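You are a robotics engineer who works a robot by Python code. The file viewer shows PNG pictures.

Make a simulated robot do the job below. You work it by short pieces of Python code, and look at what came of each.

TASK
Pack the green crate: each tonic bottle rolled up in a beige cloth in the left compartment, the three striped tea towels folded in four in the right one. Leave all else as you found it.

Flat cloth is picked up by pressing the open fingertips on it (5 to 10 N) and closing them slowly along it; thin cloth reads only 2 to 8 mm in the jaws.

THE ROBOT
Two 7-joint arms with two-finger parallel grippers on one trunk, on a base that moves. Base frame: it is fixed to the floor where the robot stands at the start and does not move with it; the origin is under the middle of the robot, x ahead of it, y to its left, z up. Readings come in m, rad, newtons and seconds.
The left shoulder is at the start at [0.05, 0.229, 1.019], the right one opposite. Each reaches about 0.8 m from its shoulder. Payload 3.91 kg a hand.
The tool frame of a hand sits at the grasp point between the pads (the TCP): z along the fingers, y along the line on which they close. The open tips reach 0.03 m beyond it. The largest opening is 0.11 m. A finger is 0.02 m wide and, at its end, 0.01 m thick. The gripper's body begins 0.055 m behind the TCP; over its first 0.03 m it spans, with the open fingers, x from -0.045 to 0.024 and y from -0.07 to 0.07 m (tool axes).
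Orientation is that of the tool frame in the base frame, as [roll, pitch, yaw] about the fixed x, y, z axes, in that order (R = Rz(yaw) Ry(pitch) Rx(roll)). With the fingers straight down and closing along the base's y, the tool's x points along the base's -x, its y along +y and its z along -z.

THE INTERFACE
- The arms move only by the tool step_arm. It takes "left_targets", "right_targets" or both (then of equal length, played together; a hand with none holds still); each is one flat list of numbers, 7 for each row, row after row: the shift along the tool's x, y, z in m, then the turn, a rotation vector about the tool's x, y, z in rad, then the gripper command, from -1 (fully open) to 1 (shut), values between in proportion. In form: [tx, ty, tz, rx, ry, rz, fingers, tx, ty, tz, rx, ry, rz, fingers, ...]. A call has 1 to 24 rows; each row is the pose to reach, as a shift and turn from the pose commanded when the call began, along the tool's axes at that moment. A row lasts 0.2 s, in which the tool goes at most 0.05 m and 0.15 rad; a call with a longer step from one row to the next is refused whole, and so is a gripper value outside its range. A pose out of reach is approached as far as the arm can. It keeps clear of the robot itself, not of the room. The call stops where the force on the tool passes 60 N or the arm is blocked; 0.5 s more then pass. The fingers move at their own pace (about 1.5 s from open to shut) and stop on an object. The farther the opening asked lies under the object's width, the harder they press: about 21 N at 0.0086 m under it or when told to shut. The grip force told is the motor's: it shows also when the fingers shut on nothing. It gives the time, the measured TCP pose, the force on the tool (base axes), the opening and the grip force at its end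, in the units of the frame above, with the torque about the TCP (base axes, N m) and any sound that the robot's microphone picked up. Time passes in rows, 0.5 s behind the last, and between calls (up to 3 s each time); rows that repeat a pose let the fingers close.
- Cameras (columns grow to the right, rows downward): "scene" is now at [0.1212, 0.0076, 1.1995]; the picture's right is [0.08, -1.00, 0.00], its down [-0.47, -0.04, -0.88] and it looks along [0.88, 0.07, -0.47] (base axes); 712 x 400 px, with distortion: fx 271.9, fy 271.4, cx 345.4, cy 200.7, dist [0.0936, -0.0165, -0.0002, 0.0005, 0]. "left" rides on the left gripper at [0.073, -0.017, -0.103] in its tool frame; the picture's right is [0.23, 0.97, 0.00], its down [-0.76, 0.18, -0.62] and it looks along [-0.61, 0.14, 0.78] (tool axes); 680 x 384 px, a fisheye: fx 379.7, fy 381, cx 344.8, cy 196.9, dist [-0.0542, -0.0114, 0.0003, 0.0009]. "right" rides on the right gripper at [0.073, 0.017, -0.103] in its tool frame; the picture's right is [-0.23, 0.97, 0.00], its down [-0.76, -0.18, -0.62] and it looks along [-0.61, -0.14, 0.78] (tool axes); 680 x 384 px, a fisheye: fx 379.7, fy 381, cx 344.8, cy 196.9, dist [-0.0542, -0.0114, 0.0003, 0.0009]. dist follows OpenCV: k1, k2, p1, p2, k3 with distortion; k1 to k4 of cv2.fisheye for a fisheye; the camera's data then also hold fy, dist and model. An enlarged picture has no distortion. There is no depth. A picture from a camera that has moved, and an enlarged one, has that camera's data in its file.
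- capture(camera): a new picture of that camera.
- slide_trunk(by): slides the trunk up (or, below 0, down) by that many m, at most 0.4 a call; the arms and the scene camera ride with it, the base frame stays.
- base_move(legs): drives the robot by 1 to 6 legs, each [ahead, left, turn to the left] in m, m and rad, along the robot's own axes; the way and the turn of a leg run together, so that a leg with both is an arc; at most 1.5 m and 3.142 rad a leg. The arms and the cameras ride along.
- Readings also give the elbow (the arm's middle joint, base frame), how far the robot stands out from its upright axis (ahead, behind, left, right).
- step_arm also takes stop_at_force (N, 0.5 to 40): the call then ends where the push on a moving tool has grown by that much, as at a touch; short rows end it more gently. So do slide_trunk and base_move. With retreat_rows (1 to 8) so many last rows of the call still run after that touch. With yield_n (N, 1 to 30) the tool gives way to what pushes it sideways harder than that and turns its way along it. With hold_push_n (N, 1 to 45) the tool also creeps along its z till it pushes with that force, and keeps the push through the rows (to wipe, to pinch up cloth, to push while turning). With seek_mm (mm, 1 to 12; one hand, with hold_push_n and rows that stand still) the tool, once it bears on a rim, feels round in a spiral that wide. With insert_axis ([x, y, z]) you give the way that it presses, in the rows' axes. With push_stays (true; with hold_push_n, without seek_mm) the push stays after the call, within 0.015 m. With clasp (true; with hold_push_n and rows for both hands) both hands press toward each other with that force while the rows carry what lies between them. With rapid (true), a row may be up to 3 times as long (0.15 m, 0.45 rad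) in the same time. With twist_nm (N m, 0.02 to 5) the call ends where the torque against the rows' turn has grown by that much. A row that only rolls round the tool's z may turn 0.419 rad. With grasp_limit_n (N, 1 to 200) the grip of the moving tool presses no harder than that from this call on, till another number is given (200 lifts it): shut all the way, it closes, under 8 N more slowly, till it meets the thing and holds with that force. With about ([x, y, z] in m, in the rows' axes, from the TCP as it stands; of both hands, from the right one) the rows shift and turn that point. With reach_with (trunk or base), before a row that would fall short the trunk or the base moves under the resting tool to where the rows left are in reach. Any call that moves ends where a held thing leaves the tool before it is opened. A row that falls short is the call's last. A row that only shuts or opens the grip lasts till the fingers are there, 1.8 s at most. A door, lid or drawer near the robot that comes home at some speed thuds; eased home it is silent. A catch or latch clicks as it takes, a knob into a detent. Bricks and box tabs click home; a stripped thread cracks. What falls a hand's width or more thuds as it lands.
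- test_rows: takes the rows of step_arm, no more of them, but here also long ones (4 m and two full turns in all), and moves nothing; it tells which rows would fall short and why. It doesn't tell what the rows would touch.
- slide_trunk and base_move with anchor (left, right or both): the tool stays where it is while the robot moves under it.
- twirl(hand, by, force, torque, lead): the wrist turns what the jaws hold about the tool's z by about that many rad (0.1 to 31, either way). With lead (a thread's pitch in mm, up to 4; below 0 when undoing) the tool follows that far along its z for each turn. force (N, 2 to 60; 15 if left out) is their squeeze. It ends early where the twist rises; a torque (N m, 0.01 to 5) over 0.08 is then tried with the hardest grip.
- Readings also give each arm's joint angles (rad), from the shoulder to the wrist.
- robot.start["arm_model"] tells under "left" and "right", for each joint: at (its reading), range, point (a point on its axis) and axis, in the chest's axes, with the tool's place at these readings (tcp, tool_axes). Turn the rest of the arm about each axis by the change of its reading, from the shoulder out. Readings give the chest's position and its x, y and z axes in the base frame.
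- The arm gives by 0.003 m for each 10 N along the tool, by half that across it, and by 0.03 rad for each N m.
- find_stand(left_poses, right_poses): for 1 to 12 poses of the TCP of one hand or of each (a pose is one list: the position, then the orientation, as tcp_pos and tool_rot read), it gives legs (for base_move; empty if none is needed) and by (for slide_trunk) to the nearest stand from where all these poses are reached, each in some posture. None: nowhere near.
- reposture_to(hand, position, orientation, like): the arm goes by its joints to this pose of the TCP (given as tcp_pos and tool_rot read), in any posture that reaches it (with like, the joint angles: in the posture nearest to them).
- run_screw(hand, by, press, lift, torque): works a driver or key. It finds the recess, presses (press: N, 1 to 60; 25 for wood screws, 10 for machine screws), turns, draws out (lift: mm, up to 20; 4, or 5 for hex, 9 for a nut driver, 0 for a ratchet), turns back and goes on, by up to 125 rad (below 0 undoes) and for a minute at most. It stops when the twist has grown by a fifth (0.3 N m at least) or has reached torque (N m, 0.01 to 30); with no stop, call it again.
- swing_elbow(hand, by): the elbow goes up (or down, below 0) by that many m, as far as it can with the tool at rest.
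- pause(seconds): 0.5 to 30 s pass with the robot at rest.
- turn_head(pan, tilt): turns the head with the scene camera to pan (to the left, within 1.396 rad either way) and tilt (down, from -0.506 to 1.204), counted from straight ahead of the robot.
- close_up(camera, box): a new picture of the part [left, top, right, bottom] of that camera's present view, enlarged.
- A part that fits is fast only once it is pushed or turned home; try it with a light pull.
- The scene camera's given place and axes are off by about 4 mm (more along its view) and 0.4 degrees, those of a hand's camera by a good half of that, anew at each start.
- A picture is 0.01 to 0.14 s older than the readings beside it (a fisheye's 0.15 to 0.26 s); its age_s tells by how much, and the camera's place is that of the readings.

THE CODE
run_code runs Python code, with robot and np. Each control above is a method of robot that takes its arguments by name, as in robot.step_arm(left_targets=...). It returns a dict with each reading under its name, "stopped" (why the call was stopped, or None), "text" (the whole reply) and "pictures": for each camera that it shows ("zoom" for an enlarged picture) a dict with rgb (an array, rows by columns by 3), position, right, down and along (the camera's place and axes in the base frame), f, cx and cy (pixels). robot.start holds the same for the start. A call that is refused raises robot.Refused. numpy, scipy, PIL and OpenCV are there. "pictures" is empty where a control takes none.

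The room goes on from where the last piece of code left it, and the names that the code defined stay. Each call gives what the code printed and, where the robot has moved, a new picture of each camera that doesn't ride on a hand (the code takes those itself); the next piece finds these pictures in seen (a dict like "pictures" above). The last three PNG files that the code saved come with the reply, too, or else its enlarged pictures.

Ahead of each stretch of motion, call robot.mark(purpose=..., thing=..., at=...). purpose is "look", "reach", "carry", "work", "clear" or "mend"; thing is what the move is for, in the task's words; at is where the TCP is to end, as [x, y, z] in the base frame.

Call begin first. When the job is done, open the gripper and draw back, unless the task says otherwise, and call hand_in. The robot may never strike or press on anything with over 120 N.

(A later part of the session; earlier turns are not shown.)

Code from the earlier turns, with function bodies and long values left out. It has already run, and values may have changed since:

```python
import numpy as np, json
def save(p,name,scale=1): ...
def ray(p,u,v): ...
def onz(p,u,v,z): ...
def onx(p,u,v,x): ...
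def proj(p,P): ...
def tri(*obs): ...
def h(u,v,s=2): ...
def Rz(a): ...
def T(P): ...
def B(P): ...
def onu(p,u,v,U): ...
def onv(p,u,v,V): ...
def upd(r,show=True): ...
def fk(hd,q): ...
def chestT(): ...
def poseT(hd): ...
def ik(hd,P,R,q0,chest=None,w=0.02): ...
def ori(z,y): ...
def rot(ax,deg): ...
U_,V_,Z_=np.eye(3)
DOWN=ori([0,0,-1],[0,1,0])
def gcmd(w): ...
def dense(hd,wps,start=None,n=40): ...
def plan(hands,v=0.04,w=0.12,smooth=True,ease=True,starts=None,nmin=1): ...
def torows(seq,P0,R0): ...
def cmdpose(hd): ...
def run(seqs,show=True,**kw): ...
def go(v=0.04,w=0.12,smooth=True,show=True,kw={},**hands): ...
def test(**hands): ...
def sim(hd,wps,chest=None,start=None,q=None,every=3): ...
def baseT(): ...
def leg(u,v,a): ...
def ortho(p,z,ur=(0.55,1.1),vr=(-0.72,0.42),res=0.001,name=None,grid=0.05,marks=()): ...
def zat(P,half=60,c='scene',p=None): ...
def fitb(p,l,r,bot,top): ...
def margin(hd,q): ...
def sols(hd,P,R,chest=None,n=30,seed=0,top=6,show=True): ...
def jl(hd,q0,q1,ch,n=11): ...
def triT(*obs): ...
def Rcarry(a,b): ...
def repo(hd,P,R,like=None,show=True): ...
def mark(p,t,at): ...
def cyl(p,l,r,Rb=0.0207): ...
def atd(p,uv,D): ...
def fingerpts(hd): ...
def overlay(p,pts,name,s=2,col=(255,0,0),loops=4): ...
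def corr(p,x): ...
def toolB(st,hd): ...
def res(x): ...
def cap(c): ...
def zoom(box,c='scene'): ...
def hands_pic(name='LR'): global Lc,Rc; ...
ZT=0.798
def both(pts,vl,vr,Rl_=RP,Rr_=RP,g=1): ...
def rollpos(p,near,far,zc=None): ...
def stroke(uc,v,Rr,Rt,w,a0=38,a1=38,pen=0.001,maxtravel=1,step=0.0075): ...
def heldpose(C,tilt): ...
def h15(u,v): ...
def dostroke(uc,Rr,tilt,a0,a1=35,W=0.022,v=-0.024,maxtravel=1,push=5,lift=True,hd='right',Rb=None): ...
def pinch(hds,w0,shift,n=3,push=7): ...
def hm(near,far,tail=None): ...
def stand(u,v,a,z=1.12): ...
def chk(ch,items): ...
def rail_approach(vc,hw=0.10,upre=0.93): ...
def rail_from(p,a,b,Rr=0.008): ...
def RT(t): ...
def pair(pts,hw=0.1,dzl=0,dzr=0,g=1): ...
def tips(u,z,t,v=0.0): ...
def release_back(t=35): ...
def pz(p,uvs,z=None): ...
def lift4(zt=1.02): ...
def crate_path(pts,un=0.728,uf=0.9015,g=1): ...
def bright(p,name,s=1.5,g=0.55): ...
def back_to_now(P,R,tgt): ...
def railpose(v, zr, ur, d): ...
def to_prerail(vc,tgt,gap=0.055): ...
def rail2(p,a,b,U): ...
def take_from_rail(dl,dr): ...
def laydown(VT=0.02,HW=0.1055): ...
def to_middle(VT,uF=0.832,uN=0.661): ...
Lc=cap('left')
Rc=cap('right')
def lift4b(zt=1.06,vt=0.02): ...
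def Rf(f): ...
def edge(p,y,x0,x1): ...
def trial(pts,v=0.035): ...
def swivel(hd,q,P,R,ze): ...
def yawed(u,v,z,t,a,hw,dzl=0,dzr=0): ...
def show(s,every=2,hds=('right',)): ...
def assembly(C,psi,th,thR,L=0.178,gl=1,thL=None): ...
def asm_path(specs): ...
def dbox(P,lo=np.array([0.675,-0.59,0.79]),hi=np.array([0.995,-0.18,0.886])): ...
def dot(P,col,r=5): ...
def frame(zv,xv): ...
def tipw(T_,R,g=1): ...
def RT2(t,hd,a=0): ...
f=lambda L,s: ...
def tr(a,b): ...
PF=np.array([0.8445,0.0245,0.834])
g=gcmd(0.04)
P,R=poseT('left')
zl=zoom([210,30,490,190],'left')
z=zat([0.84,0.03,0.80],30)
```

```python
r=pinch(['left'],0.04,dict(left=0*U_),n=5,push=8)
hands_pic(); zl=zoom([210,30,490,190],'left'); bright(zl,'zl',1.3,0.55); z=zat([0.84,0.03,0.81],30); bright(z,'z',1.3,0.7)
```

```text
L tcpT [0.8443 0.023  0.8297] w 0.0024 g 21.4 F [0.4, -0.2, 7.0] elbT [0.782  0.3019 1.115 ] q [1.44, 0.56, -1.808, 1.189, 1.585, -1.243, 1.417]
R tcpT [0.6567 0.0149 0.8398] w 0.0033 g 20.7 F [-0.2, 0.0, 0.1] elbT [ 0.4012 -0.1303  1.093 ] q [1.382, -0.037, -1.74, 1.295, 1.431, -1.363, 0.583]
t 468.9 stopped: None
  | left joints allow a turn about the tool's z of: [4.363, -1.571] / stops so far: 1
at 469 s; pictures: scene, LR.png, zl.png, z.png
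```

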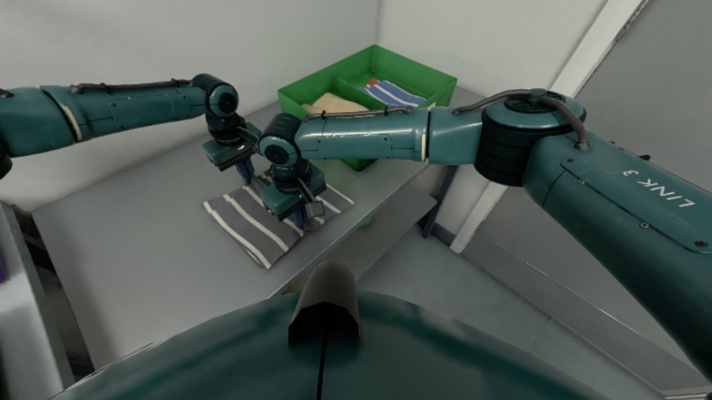

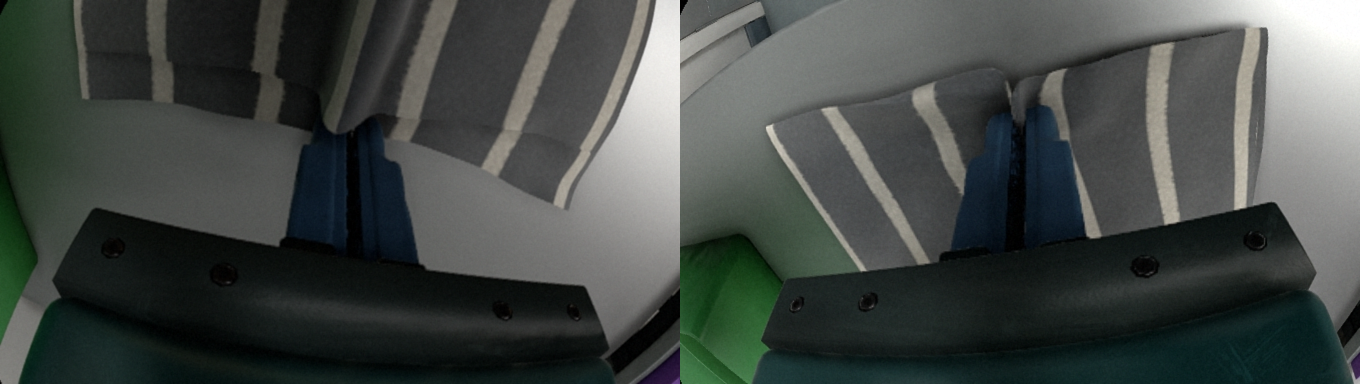

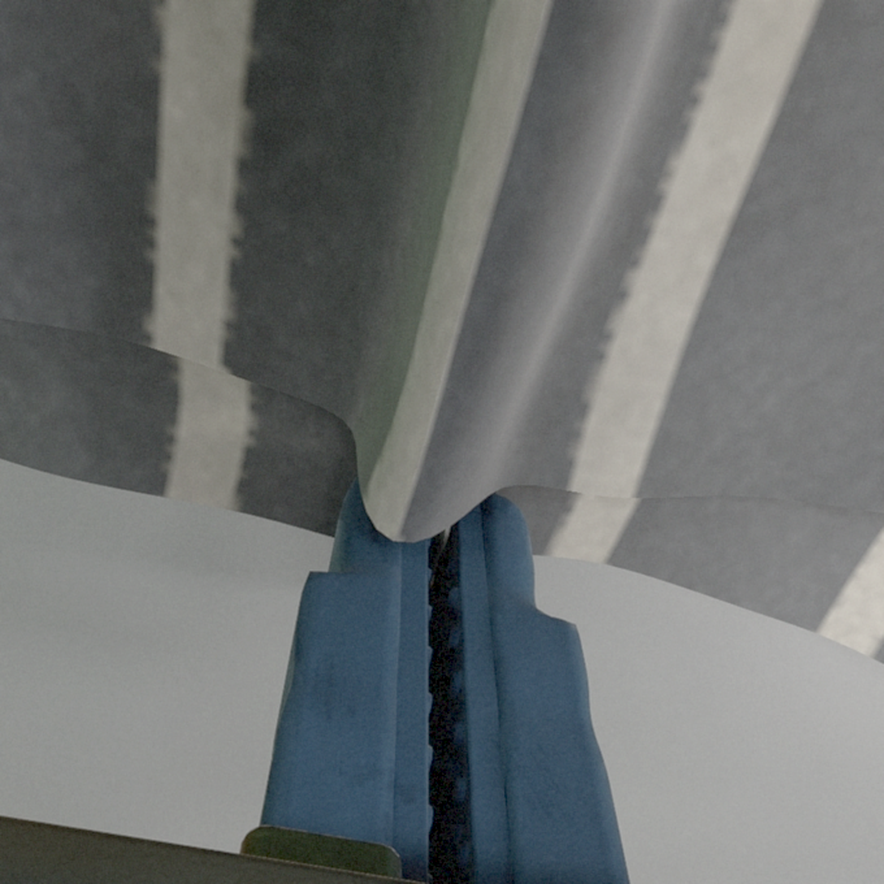

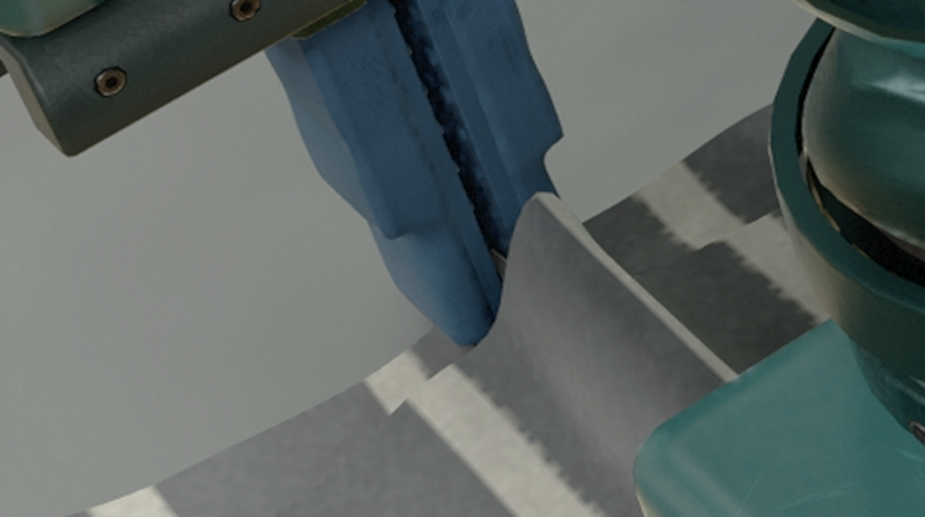

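```python
mark('work','grey striped tea towel',[0.844,0.02,1.066])
PL0,_=poseT('left'); PR0,_=poseT('right')
sq={'left':[(PL0+[0,0,d],DOWN,1) for d in(0.002,0.004,0.008,0.017,0.03,0.042,0.048)],'right':[(np.r_[PR0[:2],max(PR0[2],PL0[2]+d)],DOWN,1) for d in(0.002,0.004,0.008,0.017,0.03,0.042,0.048)]}
r=run(sq)
hands_pic(); z=zat([0.83,0.04,0.83],50); bright(z,'z',1.3,0.7)
```

```text
L tcpT [0.8439 0.0239 0.8739] w 0.0022 g 20.9 F [-0.2, 0.4, -0.4] elbT [0.7856 0.3084 1.135 ] q [1.511, 0.59, -1.775, 1.246, 1.6, -1.339, 1.438]
R tcpT [0.657  0.0154 0.8774] w 0.0033 g 21.0 F [0.0, 0.2, -0.6] elbT [ 0.4017 -0.1356  1.112 ] q [1.44, -0.026, -1.689, 1.339, 1.468, -1.435, 0.602]
t 470.7 stopped: None
  | left joints allow a turn about the tool's z of: [4.363, -1.571] / right joints allow a turn about the tool's z of: [2.443, -3.491] / stops so far: 1
at 471 s; pictures: scene, LR.png, z.png
```

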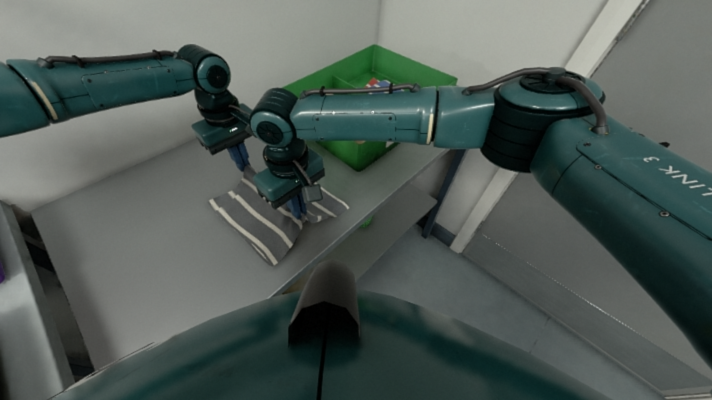

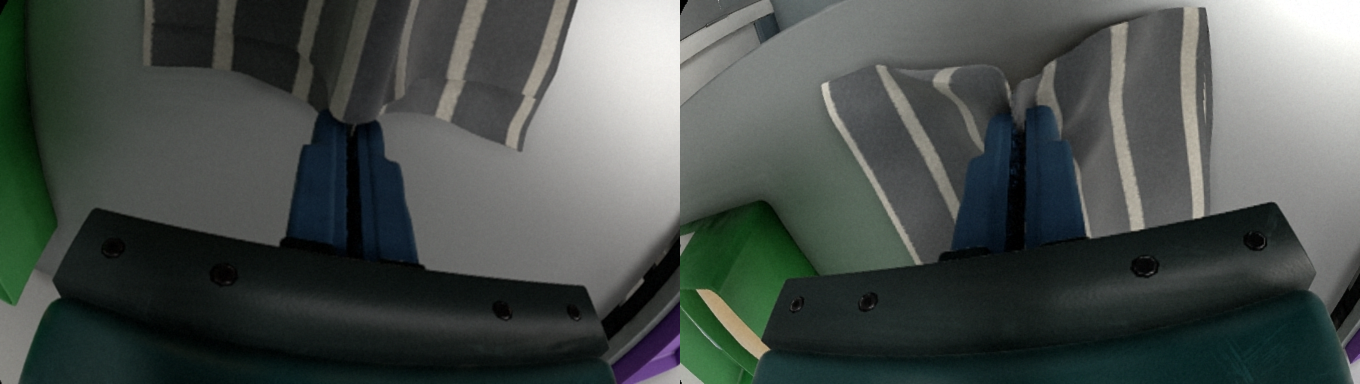

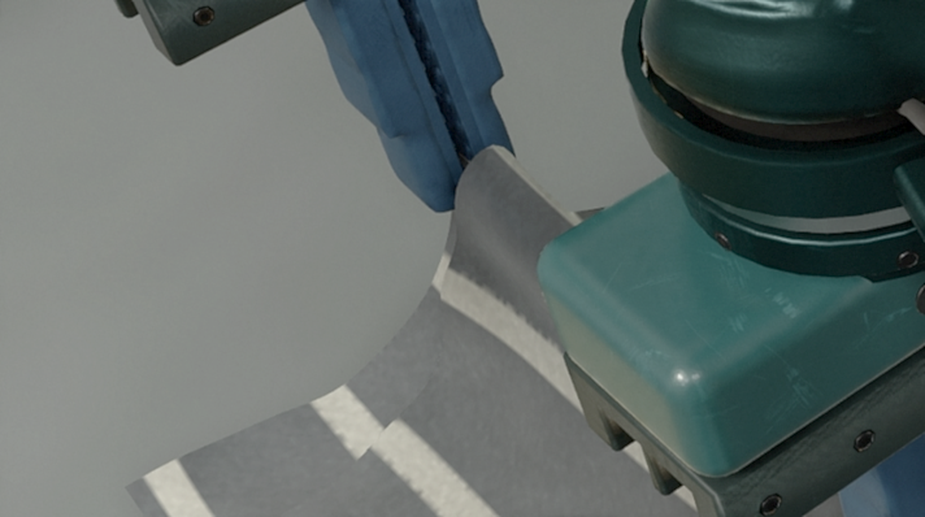

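```python
PL0,_=poseT('left'); PR0,_=poseT('right'); L0=np.linalg.norm((PL0-PR0)[:2]); uc=(PL0[0]+PR0[0])/2; print(L0)
hh=dict(left=[([uc+L0/2+0.0003,0.021,0.98],DOWN,1),([uc+L0/2+0.0005,0.02,1.066],DOWN,1)],right=[([uc-L0/2-0.0003,0.019,0.98],DOWN,1),([uc-L0/2-0.0005,0.02,1.066],DOWN,1)])
r=go(v=0.024,**hh)
hands_pic(); z=zat([0.75,0.02,0.97],100); bright(z,'z',1.5,0.8)
```

```text
0.18706963943943444
L tcpT [0.8437 0.0199 1.0655] w 0.0022 g 20.9 F [-0.2, 0.4, -0.7] elbT [0.7813 0.3122 1.2189] q [1.819, 0.586, -1.665, 1.232, 1.749, -1.679, 1.424]
R tcpT [0.6565 0.0194 1.0667] w 0.0033 g 20.6 F [-0.3, -0.2, -0.5] elbT [ 0.4021 -0.1325  1.208 ] q [1.737, -0.035, -1.447, 1.328, 1.705, -1.726, 0.595]
t 473.2 stopped: None
  | left joints allow a turn about the tool's z of: [4.363, -1.571] / right joints allow a turn about the tool's z of: [2.443, -3.491] / stops so far: 1
at 474 s; pictures: scene, LR.png, z.png
```

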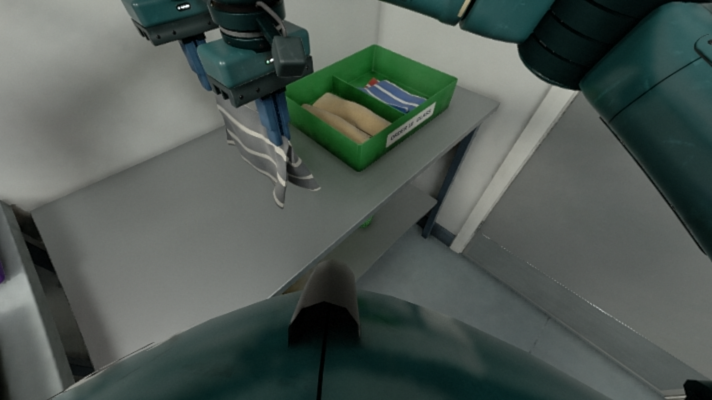

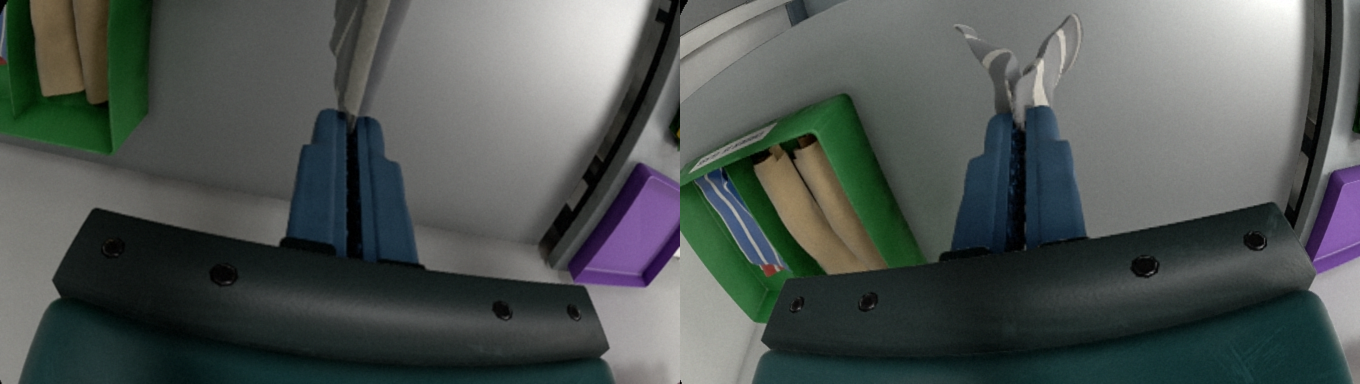

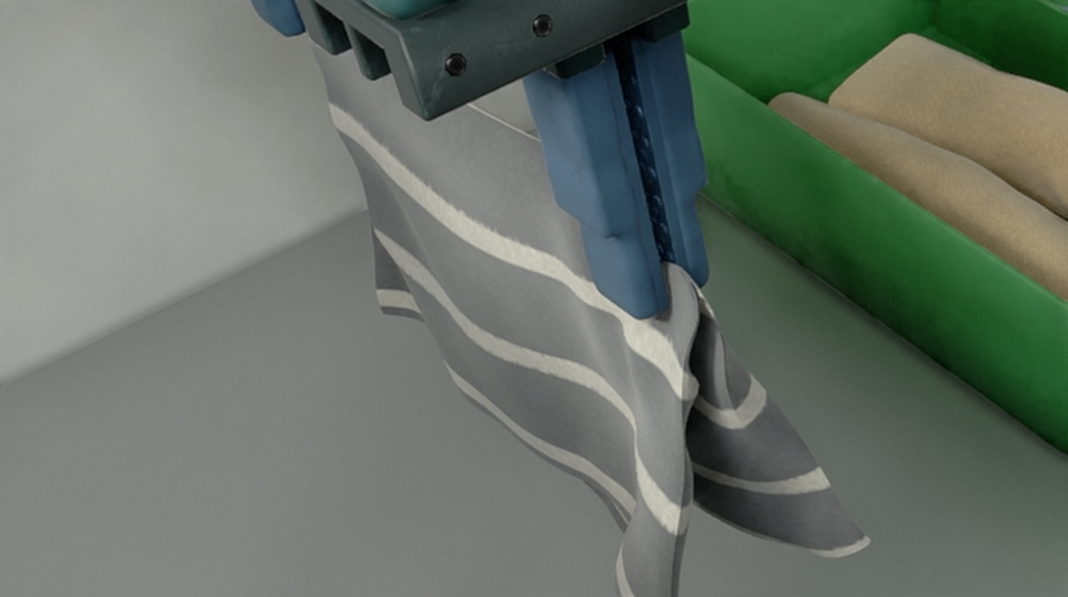

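```python
p=cap('scene')
print('right flap',triT((Rc,275,25),(z,870/1.5,541/1.5))); print('left flap',triT((Rc,395,14),(p,282,207)))
mark('carry','grey striped tea towel',[0.876,-0.398,1.066])
r=upd(robot.base_move(legs=[leg(0.32,-0.155,np.radians(-45))]))
print(baseT())
hands_pic(); z=zat([0.80,-0.45,0.90],110); bright(z,'z',1.4,0.8)
```

```text
right flap (array([ 0.6282, -0.0224,  0.9107]), [0.0011, 0.0011])
left flap (array([0.6369, 0.0581, 0.9189]), [0.0008, 0.0008])
L tcpT [ 0.8762 -0.3877  1.0651] w 0.0022 g 21.6 F [-0.3, 0.1, -0.5] elbT [ 0.8138 -0.0949  1.219 ] q [1.819, 0.588, -1.665, 1.232, 1.749, -1.677, 1.424]
R tcpT [ 0.6887 -0.388   1.0658] w 0.0033 g 21.2 F [0.1, -0.5, -0.3] elbT [ 0.4332 -0.5391  1.2078] q [1.737, -0.035, -1.449, 1.328, 1.705, -1.726, 0.597]
t 477.1 stopped: None
  | stops so far: 1
(np.float64(0.3224578245602286), np.float64(-0.15149851939832568), -0.78)
at 479 s; pictures: scene, LR.png, z.png
```

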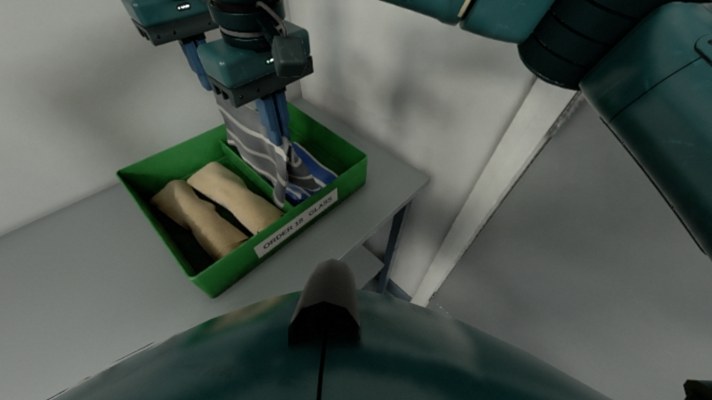

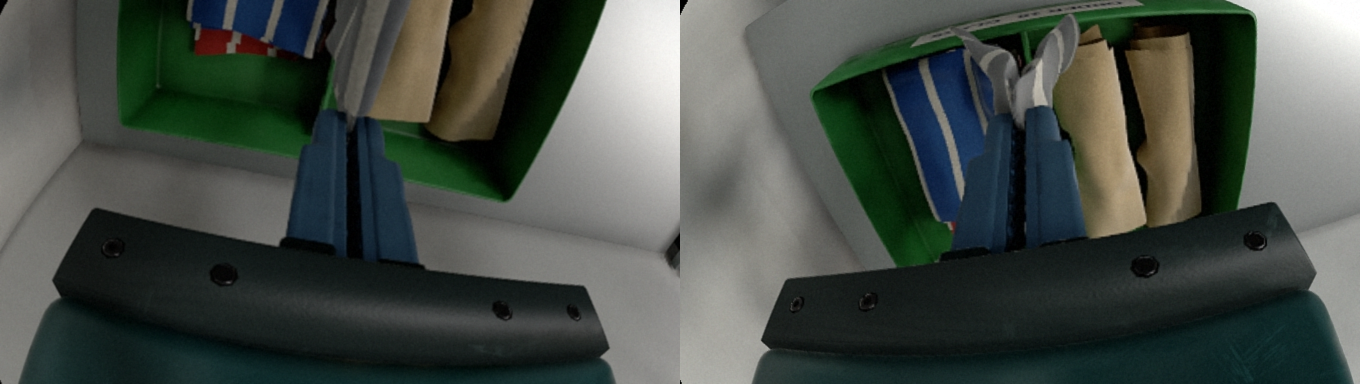

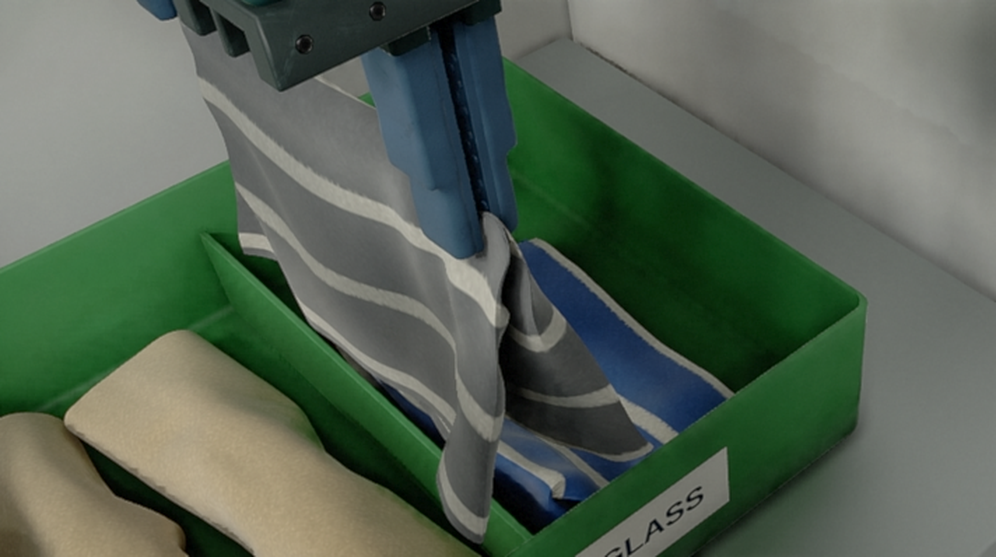

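```python
UN,UF=0.731,0.731+0.1877
h1=crate_path([(-0.455,1.015,10),(-0.497,0.992,18),(-0.535,0.976,25),(-0.562,0.966,28)],UN,UF)
t=test(**h1)
mark('carry','grey striped tea towel',[UF,-0.425,0.878])
if 'every row' in t['text']:
    r=go(v=0.022,**h1)
    hands_pic(); z=zat([0.80,-0.52,0.88],100); save(z,'z',1.3); save(Lc,'L',2); save(Rc,'R',2)
```

```text
TEST: every row is in reach
L tcpT [ 0.9179 -0.5477  0.9924] w 0.0022 g 21.3 F [-0.4, 0.2, -0.4] elbT [ 0.7773 -0.1928  1.152 ] q [1.553, 0.26, -1.491, 0.63, 1.71, -1.161, 1.103]
R tcpT [ 0.7303 -0.547   0.9932] w 0.0033 g 20.6 F [0.0, -0.4, -0.1] elbT [ 0.4399 -0.5351  1.1921] q [1.702, -0.061, -1.77, 1.07, 1.326, -1.611, 0.34]
t 481.8 stopped: None
  | left joints allow a turn about the tool's z of: [4.014, -1.92] / right joints allow a turn about the tool's z of: [2.967, -3.316] / stops so far: 1
at 483 s; pictures: scene, z.png, L.png, R.png
```

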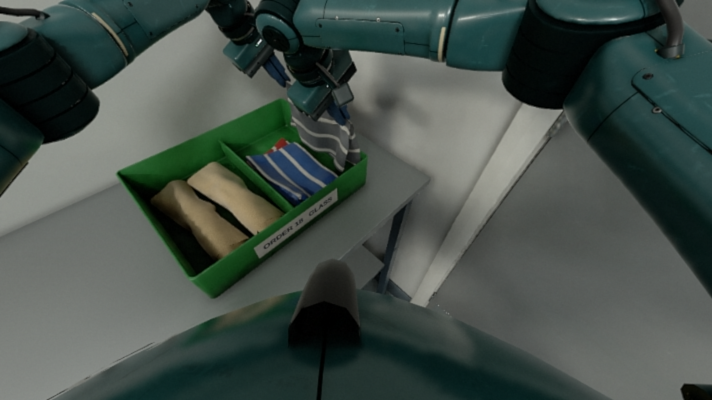

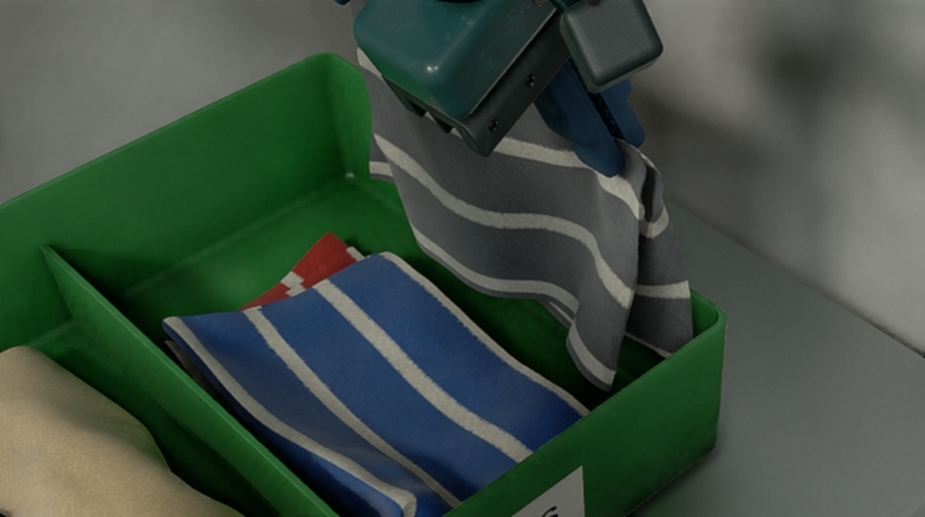

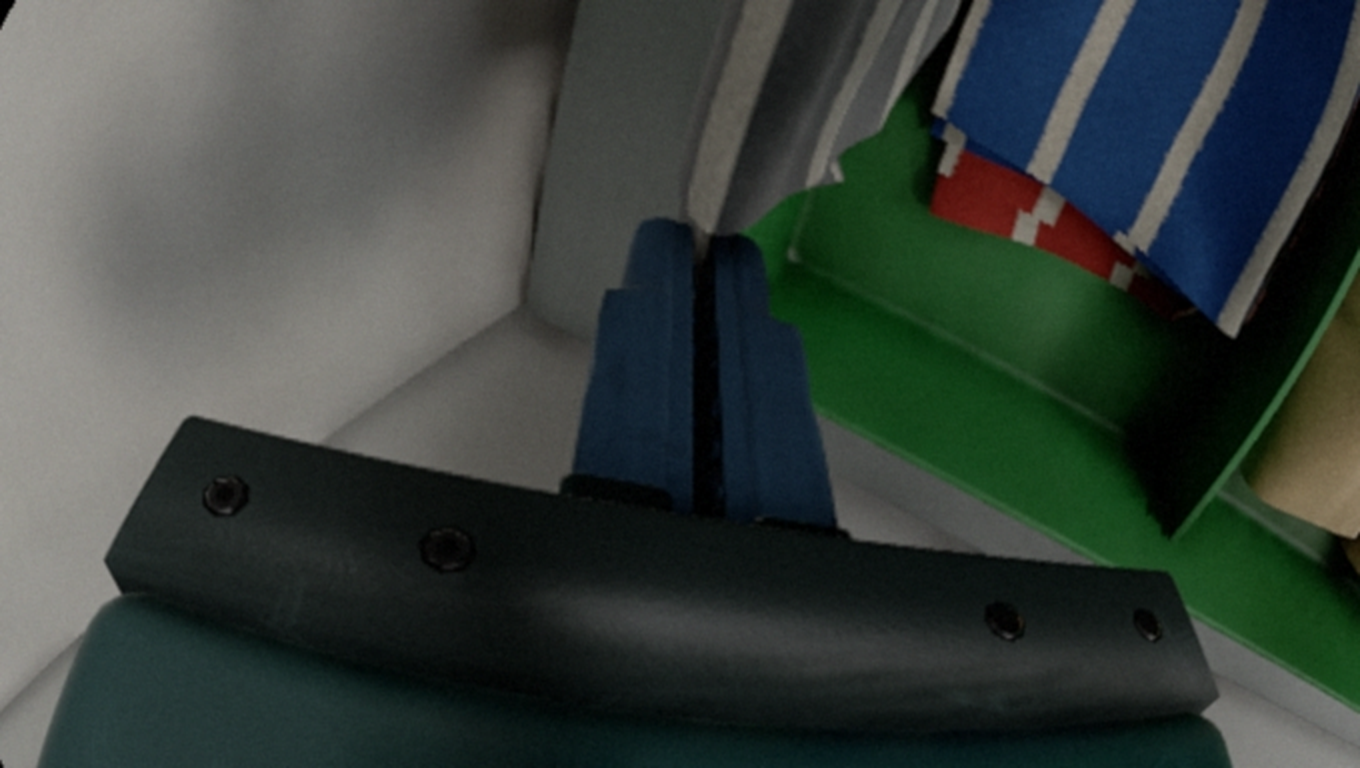

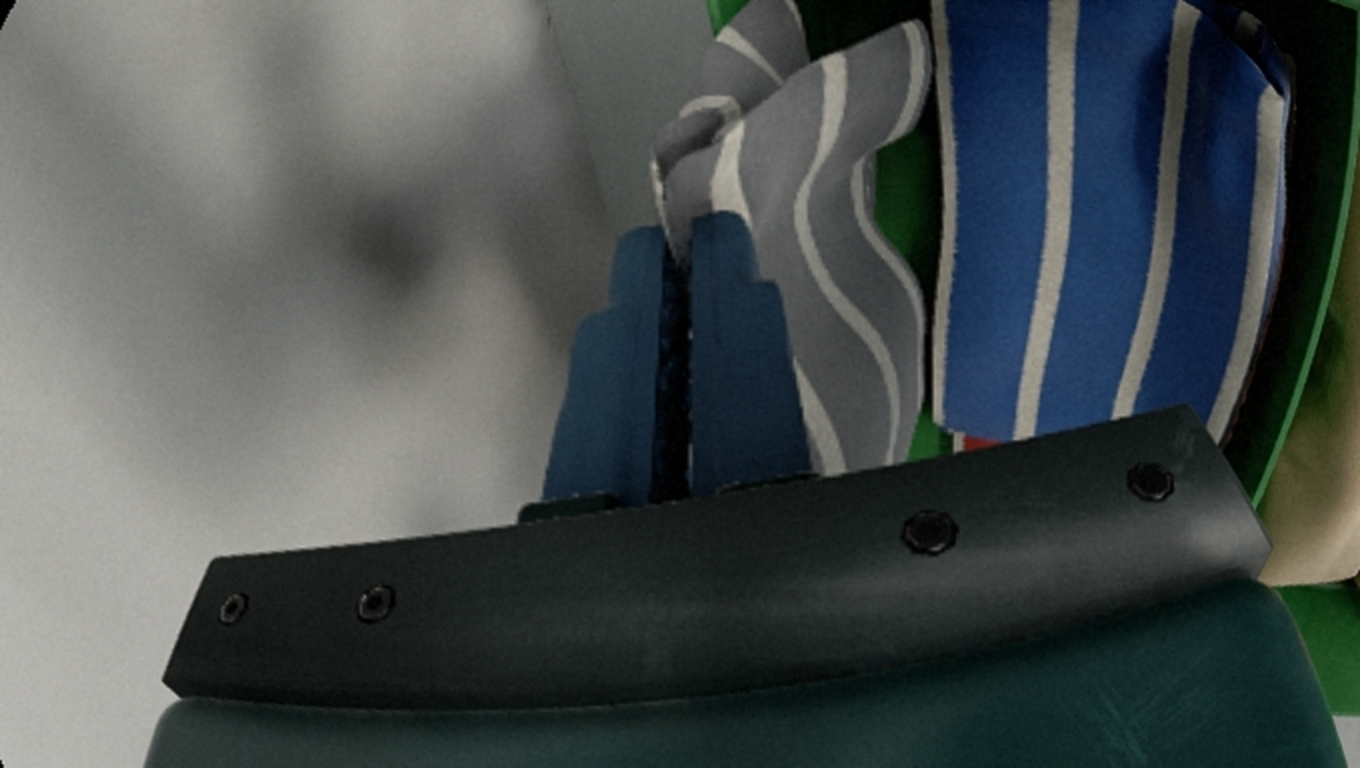

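```python
def t2(pa,a,b): return triT((pa,a[0]/2,a[1]/2),(z,b[0]/1.3,b[1]/1.3))
print('grey inner far corner',t2(Lc,(843,181),(371,178)))
print('grey outer far corner',t2(Lc,(880,130),(415,240)))
print('grey near left corner',t2(Rc,(918,20),(611,390)))
print('blue far right',t2(Lc,(935,112),(387,252)))
print('blue far spine',t2(Lc,(1232,335),(166,320)))
print('blue far stripe2',t2(Lc,(1138,250),(250,309)),t2(Lc,(1040,178),(321,284)))
print('blue near spine',t2(Rc,(1275,92),(411,515)))
print('red far right',t2(Lc,(932,210),(330,233)))
```

```text
grey inner far corner (array([ 0.9356, -0.5633,  0.8324]), [0.0018, 0.0018])
grey outer far corner (array([ 0.919 , -0.5685,  0.7921]), [0.0041, 0.0041])
grey near left corner (array([ 0.713 , -0.5395,  0.8345]), [0.0011, 0.0011])
blue far right (array([ 0.9024, -0.5436,  0.8084]), [0.0014, 0.0014])
blue far spine (array([ 0.9164, -0.4099,  0.8336]), [0.0, 0.0])
blue far stripe2 (array([ 0.9122, -0.4545,  0.8152]), [0.0003, 0.0003]) (array([ 0.9078, -0.4988,  0.8083]), [0.0003, 0.0003])
blue near spine (array([ 0.7235, -0.417 ,  0.8345]), [0.0009, 0.0009])
red far right (array([ 0.9399, -0.5312,  0.8077]), [0.0018, 0.0018])
at 483 s; pictures: none, as the robot has not moved
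```

```python
h2=crate_path([(-0.557,0.944,28),(-0.538,0.932,28),(-0.51,0.913,26),(-0.482,0.889,23),(-0.458,0.868,19),(-0.439,0.854,15),(-0.425,0.847,12)],UN,UF)
t=test(**h2)
if 'every row' in t['text']:
    r=go(v=0.018,**h2)
    hands_pic(); z=zat([0.80,-0.48,0.84],80); save(z,'z',1.3)
```

```text
TEST: every row is in reach
L tcpT [ 0.9189 -0.4189  0.8765] w 0.0022 g 21.1 F [-0.5, 0.1, -0.4] elbT [ 0.8166 -0.1022  1.1199] q [1.445, 0.578, -1.665, 1.073, 1.62, -1.175, 1.271]
R tcpT [ 0.7311 -0.4188  0.8754] w 0.0033 g 20.8 F [0.0, -0.5, -0.2] elbT [ 0.4623 -0.5018  1.1171] q [1.454, -0.188, -1.742, 1.079, 1.353, -1.487, 0.525]
t 486.3 stopped: None
  | left joints allow a turn about the tool's z of: [4.189, -1.745] / right joints allow a turn about the tool's z of: [2.443, -3.491] / stops so far: 1
at 486 s; pictures: scene, LR.png, z.png
```

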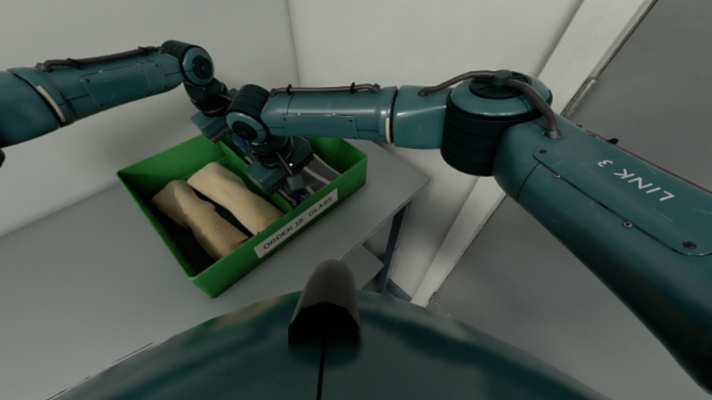

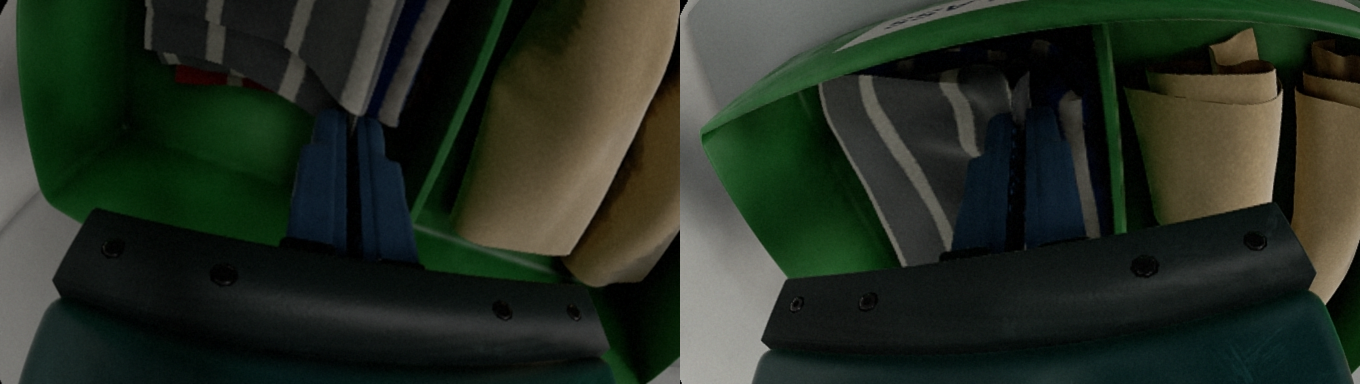

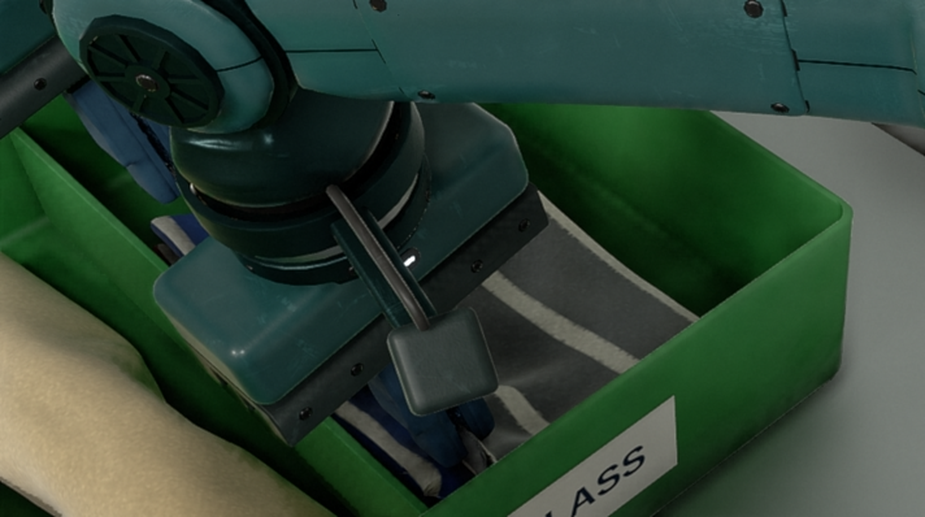

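```python
mark('clear','grey striped tea towel',[UF,-0.415,1.0])
sq={}
for hd in('left','right'):
    P,R=poseT(hd); R=rot(U_,-12)@DOWN
    sq[hd]=[(P+[0,0,-0.003],R,gcmd(0.013)),(P+[0,-0.002,-0.002],R,gcmd(0.022))]+[(P+[0,-0.002+0.05*d,d],R,gcmd(w)) for d,w in((0.006,0.022),(0.02,0.022),(0.043,0.024),(0.075,0.028),(0.105,0.032),(0.125,0.036))]
r=run(sq)
hands_pic(); z=zat([0.80,-0.48,0.84],80); bright(z,'z',1.5,0.8)
bright(Lc,'L',1.6,0.7); bright(Rc,'R',1.6,0.7)
```

```text
L tcpT [ 0.9182 -0.4152  1.0021] w 0.0363 g 0.0 F [-0.3, 0.3, -0.5] elbT [ 0.82   -0.0924  1.1782] q [1.665, 0.613, -1.632, 1.14, 1.693, -1.4, 1.3]
R tcpT [ 0.7319 -0.4158  1.0004] w 0.0363 g 0.0 F [0.1, -0.2, -0.3] elbT [ 0.461  -0.5057  1.185 ] q [1.674, -0.175, -1.606, 1.119, 1.503, -1.674, 0.501]
t 489.0 stopped: None
  | left joints allow a turn about the tool's z of: [4.189, -1.745] / right joints allow a turn about the tool's z of: [2.443, -3.491] / stops so far: 1
at 489 s; pictures: scene, z.png, L.png, R.png
```

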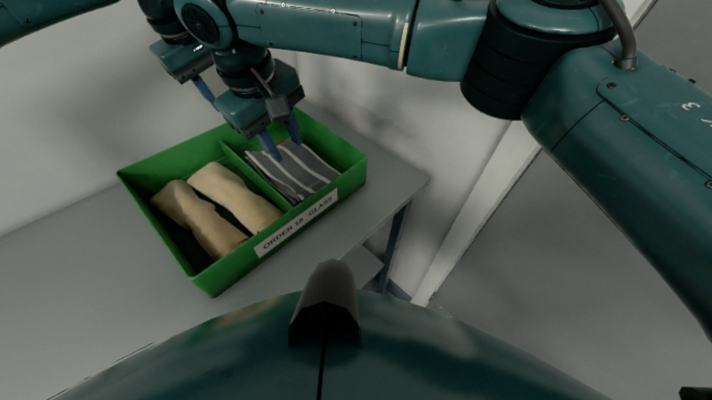

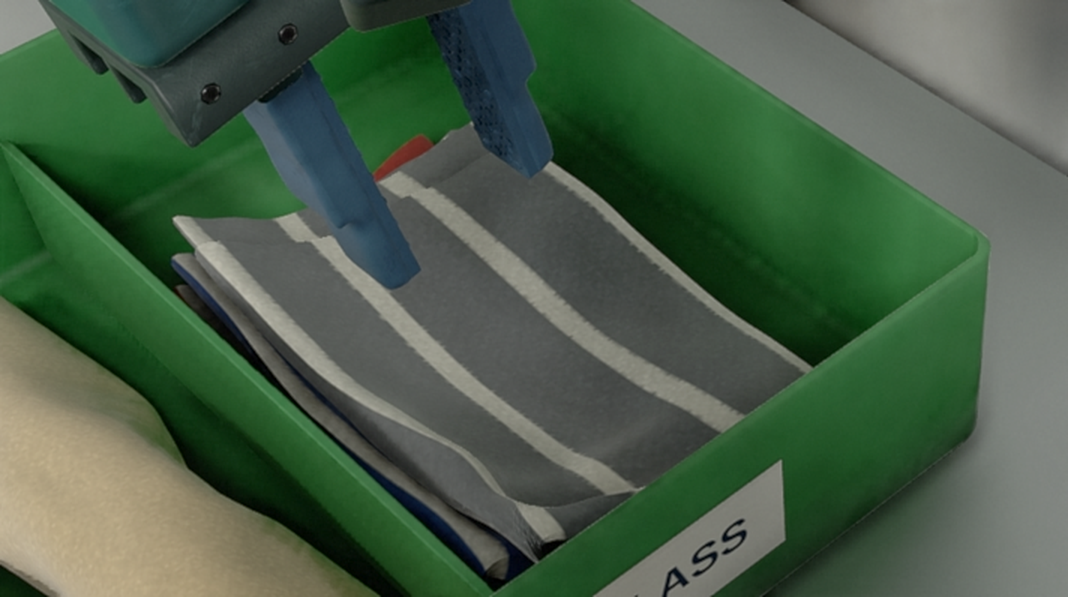

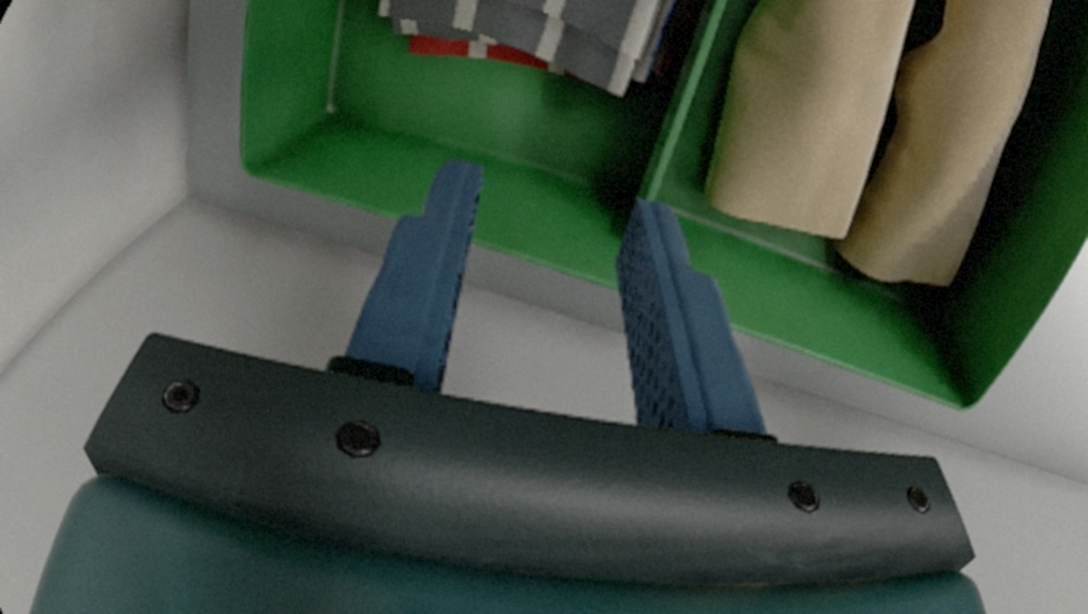

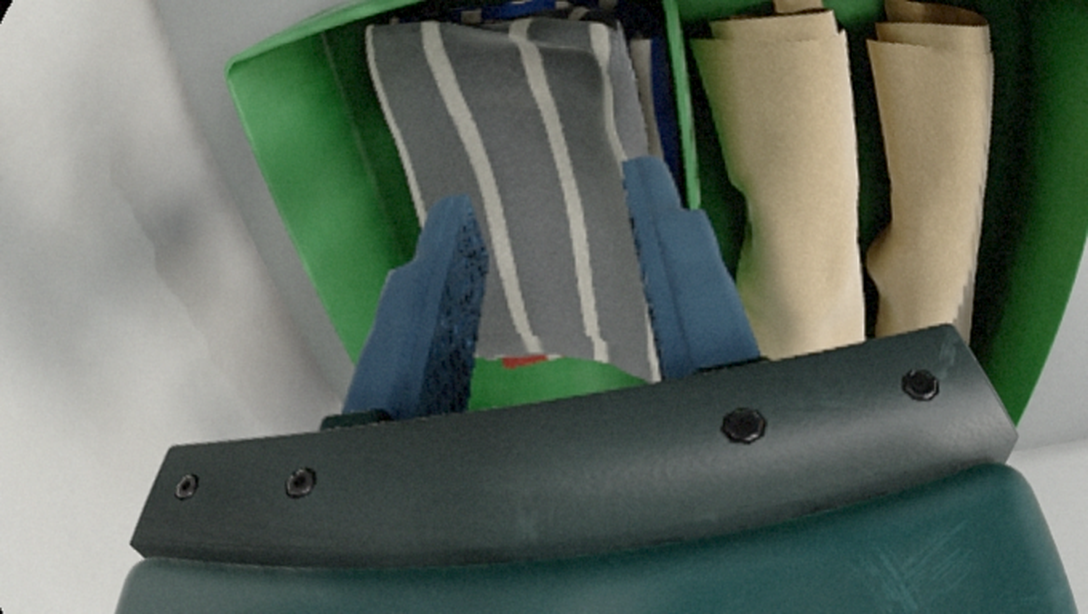

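```python
zr_=zoom([210,0,450,110],'right'); bright(zr_,'zr',1.5,0.5)
zl=zoom([220,0,440,90],'left'); bright(zl,'zl',1.5,0.5)
z=zat([0.83,-0.33,0.84],100); bright(z,'z',1.5,0.75)
```

```text
at 489 s; pictures: zr.png, zl.png, z.png
```

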